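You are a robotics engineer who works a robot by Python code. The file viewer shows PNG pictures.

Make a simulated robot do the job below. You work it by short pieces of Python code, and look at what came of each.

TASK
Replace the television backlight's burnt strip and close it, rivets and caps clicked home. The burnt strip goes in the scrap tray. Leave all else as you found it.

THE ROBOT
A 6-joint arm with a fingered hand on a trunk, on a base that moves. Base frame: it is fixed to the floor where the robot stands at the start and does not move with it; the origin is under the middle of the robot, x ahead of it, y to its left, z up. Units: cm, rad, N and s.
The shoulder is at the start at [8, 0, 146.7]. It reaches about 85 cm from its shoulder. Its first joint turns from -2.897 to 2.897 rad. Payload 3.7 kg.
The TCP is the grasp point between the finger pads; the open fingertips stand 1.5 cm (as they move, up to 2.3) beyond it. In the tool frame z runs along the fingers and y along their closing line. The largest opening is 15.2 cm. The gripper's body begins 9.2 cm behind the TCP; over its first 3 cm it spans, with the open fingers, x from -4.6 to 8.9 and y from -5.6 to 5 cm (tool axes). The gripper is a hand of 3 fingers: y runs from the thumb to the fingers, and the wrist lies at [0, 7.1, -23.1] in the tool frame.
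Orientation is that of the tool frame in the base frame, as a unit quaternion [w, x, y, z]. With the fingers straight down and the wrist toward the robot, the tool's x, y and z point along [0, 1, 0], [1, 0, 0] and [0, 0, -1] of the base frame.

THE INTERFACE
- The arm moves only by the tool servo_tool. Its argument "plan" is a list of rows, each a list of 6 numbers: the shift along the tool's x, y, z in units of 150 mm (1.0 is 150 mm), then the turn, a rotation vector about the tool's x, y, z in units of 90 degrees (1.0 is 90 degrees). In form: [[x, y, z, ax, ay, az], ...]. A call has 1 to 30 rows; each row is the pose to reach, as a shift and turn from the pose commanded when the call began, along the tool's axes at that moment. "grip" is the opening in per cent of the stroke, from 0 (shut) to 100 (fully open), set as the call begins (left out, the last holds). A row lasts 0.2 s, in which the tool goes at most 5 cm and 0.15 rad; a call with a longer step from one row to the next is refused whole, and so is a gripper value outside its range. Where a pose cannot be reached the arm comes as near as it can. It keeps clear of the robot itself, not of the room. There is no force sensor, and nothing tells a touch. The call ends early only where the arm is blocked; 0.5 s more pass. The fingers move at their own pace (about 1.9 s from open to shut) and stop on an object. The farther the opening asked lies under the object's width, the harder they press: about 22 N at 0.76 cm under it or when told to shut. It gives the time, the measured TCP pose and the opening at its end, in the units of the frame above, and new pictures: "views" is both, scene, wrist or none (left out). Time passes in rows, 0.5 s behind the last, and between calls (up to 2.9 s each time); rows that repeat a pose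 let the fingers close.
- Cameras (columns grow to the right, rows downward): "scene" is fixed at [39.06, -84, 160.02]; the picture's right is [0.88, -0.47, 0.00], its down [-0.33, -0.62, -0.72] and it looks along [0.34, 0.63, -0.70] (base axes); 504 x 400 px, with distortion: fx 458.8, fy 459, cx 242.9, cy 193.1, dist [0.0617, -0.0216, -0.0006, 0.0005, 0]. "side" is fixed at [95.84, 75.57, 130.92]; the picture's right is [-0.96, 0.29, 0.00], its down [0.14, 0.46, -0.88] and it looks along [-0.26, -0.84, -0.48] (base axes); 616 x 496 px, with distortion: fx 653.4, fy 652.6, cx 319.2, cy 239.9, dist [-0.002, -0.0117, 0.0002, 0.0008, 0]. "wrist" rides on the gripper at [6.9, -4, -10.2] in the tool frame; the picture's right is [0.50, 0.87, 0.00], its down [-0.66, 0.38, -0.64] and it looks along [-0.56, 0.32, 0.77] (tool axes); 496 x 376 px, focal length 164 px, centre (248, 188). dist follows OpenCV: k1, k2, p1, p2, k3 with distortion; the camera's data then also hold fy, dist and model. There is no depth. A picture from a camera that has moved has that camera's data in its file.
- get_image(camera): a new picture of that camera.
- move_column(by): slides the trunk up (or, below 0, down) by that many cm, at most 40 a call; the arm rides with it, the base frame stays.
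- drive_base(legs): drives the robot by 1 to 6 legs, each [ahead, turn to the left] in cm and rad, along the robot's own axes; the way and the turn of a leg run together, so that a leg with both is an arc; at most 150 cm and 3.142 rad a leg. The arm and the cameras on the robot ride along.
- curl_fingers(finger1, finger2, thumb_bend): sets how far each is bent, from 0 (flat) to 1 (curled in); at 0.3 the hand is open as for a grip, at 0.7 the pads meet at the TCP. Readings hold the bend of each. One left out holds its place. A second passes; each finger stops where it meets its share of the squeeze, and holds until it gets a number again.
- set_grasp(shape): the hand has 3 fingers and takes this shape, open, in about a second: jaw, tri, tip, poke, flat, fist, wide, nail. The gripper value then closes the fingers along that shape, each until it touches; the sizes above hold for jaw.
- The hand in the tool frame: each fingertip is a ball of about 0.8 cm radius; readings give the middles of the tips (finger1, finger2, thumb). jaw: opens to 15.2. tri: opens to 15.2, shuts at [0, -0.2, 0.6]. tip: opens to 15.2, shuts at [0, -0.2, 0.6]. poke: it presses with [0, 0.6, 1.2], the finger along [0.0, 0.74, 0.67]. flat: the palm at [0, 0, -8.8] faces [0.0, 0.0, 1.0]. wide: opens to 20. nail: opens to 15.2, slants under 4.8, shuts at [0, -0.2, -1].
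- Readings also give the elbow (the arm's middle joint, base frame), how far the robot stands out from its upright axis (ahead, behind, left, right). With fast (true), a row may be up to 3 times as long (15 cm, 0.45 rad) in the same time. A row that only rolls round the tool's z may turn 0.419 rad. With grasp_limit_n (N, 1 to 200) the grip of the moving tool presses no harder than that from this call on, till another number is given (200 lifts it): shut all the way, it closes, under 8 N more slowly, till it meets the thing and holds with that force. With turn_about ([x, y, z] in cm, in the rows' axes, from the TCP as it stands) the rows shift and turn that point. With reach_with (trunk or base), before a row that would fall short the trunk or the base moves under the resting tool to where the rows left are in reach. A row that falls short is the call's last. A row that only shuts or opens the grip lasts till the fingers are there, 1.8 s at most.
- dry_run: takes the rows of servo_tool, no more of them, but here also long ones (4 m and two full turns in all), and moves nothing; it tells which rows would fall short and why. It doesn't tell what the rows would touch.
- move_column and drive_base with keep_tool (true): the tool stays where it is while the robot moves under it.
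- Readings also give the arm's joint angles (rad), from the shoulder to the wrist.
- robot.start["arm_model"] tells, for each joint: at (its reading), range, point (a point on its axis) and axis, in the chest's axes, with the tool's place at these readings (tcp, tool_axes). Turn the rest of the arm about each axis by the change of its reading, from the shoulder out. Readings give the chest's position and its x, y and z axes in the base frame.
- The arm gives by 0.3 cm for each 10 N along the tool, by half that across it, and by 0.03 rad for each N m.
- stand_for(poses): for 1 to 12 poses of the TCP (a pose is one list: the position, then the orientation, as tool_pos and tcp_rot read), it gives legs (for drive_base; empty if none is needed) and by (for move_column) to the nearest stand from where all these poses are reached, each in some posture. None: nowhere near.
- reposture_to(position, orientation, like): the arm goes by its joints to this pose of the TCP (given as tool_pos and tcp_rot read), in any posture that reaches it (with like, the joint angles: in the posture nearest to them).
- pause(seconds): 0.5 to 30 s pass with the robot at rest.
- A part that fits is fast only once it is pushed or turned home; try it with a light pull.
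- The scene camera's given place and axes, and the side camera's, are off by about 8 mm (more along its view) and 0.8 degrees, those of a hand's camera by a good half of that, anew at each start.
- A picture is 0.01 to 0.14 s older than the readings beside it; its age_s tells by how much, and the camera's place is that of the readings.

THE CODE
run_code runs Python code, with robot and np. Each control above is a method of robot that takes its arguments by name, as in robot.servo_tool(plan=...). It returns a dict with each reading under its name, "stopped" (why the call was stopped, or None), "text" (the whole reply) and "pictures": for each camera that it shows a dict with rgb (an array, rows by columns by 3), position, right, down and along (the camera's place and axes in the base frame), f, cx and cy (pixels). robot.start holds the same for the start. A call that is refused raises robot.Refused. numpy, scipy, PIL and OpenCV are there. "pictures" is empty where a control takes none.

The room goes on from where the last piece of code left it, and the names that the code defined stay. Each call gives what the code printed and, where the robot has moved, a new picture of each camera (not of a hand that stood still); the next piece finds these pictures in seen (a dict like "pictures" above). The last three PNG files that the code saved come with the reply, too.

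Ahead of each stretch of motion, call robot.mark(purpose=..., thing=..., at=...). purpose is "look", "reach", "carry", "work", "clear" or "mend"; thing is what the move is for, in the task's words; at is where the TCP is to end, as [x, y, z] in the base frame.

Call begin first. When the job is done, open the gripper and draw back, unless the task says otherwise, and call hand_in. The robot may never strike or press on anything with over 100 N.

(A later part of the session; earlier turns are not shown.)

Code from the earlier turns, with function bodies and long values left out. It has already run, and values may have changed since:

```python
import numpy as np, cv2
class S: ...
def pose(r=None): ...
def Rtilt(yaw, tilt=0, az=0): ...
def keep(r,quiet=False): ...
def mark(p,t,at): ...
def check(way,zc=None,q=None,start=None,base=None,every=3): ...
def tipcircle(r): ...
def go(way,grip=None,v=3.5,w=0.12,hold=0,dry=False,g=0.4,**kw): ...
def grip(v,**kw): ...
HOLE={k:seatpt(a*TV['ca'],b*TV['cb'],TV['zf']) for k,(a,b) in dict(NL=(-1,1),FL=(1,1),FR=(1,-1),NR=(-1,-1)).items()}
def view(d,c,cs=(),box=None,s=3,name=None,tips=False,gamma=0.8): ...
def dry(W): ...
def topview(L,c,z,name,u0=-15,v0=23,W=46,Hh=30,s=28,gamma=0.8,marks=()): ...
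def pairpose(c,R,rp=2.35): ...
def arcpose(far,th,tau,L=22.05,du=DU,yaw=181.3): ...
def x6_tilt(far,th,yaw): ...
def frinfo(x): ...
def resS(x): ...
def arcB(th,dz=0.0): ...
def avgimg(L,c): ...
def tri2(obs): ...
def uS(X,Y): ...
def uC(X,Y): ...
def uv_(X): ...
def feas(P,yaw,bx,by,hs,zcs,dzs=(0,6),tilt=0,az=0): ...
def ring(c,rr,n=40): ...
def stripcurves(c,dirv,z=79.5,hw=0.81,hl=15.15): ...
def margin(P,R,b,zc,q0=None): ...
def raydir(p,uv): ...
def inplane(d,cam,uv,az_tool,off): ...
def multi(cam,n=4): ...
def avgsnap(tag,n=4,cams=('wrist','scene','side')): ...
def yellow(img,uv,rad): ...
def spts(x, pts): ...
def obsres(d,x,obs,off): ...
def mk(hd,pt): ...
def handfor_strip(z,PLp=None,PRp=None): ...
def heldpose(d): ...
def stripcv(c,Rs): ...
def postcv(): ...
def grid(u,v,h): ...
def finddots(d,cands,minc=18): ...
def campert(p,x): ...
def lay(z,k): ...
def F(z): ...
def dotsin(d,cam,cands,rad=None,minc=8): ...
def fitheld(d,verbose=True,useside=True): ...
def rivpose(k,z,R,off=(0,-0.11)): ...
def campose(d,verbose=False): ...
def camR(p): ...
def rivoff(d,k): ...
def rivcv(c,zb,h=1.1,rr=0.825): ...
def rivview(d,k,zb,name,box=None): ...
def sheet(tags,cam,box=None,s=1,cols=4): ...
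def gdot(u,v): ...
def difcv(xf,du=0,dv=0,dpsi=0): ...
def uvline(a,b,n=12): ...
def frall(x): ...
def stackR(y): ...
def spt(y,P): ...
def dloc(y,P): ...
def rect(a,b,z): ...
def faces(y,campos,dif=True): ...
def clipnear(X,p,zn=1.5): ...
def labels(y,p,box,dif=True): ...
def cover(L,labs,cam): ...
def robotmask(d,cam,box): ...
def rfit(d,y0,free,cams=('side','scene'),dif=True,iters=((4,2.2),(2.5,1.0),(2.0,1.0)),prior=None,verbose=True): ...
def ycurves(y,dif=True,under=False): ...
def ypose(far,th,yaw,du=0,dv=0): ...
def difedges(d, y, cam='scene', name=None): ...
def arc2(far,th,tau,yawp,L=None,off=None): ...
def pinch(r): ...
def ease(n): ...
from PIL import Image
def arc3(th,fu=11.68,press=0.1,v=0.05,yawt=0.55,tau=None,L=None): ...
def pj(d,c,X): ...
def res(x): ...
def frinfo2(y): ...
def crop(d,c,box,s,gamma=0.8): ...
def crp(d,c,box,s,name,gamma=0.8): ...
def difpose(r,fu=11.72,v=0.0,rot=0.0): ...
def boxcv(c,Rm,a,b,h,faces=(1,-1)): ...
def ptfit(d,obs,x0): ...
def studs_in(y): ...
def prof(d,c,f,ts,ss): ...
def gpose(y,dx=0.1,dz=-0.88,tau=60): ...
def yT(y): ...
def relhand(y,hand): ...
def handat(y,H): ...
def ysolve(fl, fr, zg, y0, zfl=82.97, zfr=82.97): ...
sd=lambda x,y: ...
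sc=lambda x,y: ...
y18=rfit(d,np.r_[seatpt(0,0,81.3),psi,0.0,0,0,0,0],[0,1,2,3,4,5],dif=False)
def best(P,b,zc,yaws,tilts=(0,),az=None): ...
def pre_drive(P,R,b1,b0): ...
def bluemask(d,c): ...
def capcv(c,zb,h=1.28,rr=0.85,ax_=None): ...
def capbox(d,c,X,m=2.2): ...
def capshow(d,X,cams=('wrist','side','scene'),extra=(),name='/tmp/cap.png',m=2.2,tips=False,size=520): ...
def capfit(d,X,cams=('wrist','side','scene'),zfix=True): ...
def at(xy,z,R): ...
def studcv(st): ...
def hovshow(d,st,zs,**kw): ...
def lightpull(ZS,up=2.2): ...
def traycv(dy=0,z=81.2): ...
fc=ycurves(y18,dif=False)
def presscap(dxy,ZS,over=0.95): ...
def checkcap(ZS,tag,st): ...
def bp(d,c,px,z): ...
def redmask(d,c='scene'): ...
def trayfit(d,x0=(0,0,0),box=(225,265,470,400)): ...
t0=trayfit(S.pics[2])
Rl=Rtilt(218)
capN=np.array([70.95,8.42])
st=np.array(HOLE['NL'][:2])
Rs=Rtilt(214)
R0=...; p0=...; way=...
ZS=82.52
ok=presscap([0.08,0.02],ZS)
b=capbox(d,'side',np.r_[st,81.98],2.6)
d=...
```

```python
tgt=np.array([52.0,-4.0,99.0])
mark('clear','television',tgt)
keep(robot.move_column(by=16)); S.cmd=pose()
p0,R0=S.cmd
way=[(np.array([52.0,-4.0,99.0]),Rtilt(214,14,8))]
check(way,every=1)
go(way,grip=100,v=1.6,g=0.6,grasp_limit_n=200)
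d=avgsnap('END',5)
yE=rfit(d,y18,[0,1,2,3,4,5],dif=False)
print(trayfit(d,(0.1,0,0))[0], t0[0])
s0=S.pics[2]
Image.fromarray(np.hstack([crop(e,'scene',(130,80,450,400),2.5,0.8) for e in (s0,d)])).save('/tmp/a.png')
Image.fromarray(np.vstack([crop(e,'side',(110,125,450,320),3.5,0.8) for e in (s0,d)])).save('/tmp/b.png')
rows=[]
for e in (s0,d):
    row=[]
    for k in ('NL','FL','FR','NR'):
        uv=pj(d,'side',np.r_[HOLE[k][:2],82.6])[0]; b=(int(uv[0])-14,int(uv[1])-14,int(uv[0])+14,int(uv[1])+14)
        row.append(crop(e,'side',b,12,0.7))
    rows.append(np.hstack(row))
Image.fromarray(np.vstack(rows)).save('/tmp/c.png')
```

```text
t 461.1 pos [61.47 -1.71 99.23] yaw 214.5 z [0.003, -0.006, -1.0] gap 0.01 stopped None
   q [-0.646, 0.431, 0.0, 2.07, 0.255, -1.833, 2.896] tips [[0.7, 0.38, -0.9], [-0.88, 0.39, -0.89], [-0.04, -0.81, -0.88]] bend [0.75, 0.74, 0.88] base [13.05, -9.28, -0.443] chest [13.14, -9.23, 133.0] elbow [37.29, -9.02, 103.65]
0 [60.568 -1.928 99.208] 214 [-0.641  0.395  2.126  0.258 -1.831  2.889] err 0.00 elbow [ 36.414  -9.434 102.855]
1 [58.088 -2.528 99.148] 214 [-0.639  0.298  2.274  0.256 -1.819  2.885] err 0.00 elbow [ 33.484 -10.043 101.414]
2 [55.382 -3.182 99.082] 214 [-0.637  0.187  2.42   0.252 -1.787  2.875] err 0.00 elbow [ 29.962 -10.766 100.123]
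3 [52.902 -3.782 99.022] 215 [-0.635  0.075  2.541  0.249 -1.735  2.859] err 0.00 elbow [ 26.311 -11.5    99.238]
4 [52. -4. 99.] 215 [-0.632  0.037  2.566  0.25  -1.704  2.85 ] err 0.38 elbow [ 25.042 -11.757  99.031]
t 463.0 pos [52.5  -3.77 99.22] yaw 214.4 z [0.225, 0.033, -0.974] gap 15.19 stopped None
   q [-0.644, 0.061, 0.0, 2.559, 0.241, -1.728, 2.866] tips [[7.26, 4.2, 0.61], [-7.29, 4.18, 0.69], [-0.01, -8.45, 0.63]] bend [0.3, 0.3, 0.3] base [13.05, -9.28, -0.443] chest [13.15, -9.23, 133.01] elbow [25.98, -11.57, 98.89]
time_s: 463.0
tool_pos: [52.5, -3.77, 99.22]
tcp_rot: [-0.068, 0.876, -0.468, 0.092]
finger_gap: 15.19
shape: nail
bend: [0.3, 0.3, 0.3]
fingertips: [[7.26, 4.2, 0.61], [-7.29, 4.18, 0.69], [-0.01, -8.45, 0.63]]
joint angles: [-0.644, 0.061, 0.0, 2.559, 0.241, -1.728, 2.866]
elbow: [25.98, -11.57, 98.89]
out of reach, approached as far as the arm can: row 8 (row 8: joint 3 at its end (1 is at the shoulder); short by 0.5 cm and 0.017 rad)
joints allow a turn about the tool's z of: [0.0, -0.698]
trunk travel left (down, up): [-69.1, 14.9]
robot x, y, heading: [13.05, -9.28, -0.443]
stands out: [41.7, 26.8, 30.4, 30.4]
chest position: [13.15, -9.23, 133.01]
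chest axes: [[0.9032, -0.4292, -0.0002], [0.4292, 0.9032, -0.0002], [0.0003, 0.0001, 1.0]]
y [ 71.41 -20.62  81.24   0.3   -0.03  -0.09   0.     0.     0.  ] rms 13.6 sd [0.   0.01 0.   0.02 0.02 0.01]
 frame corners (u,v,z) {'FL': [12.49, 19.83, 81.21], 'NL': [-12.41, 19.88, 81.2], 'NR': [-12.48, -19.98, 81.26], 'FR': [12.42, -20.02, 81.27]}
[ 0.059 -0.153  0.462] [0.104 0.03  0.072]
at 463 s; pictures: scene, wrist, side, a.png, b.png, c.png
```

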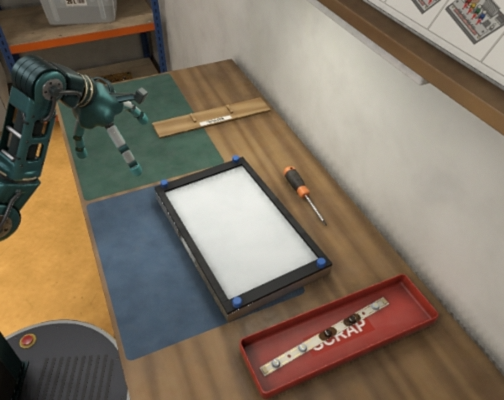

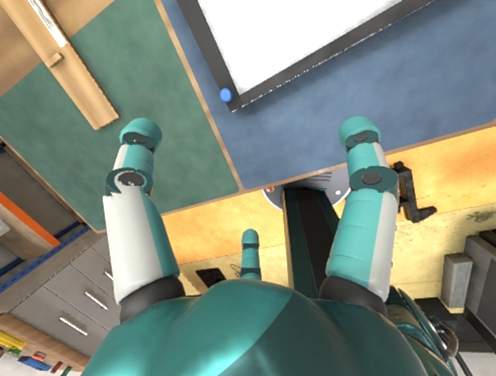

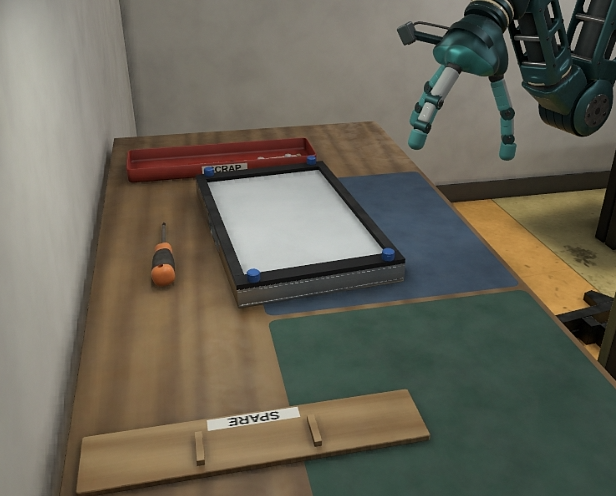

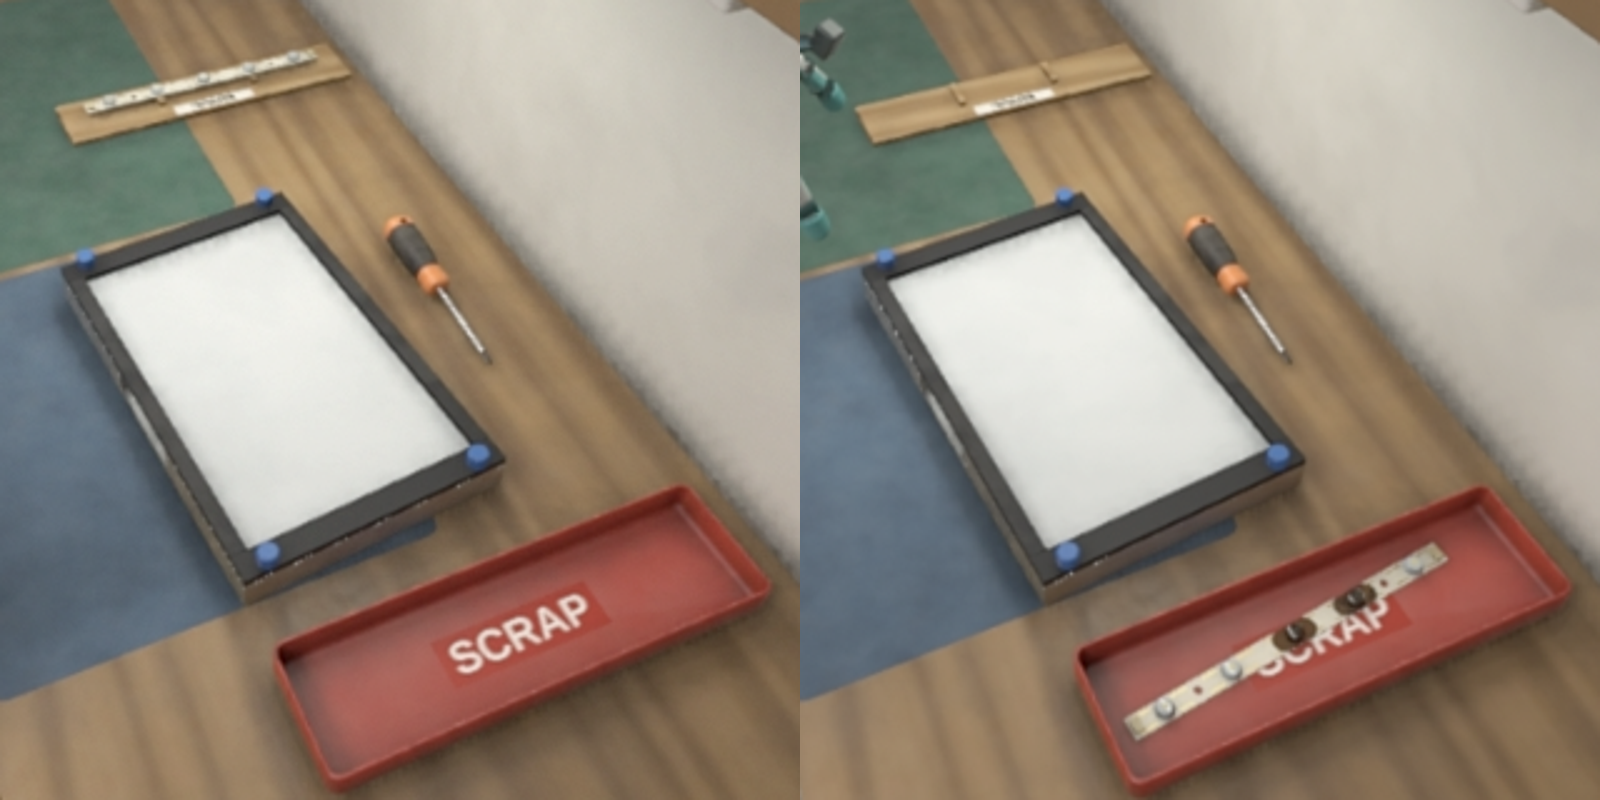

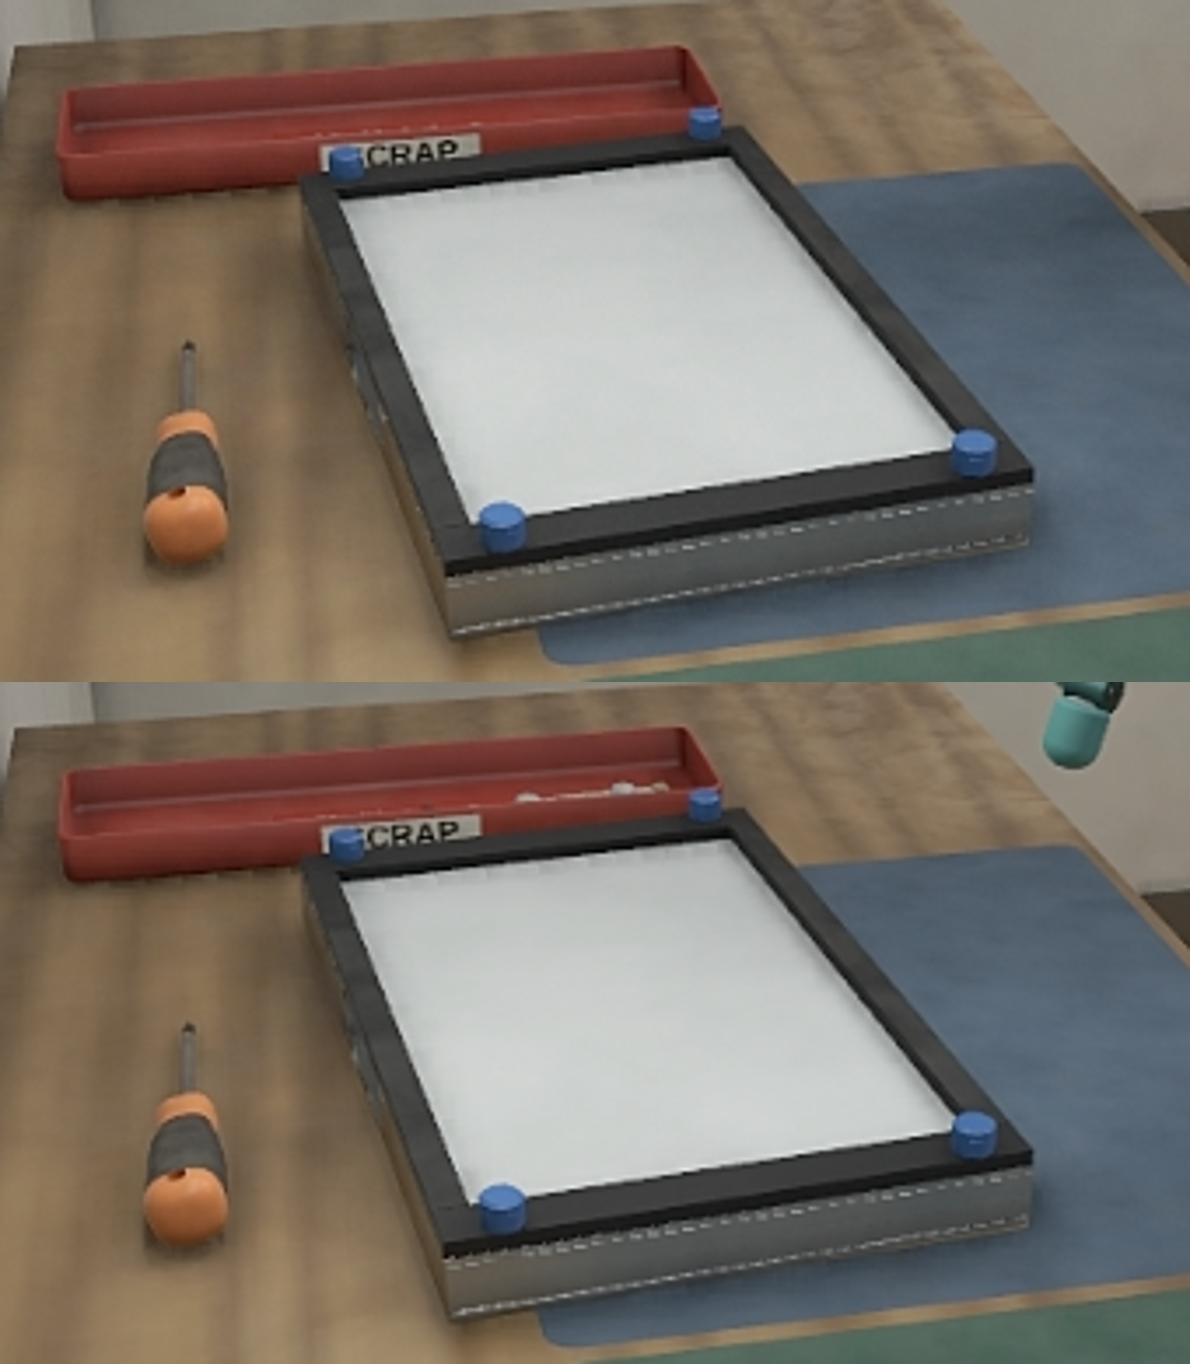

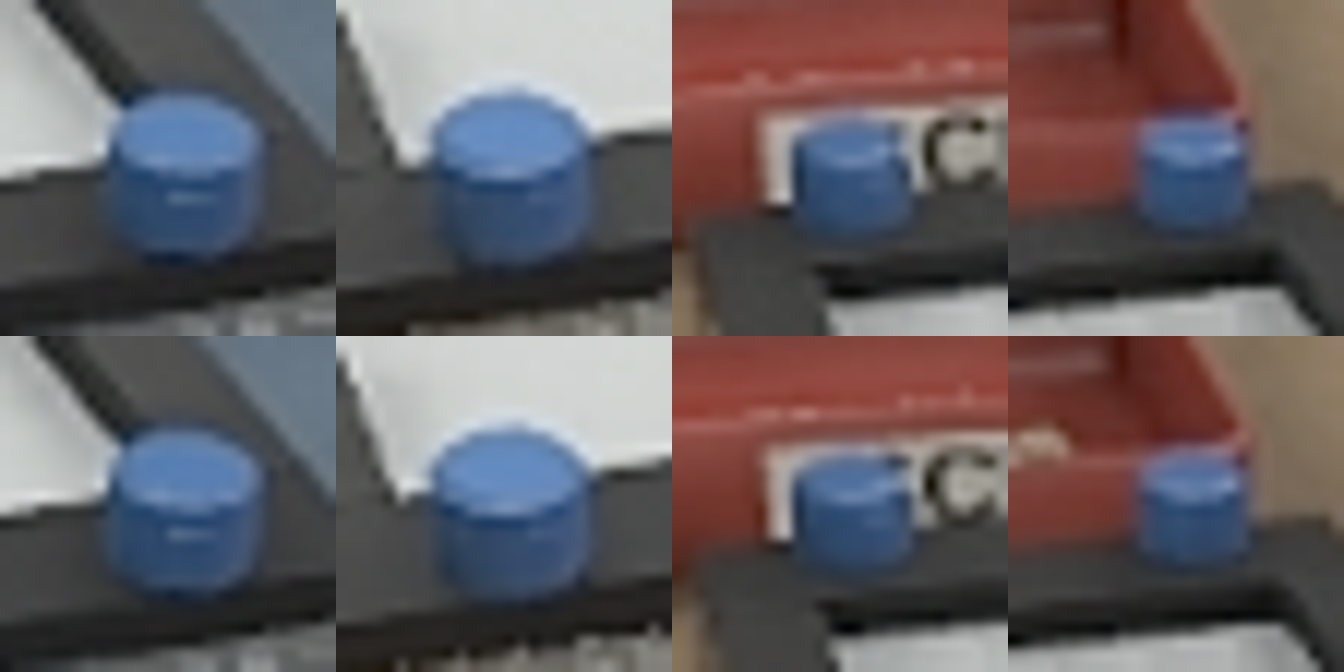

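Request:
hand_in()

```text
Handed in.
```

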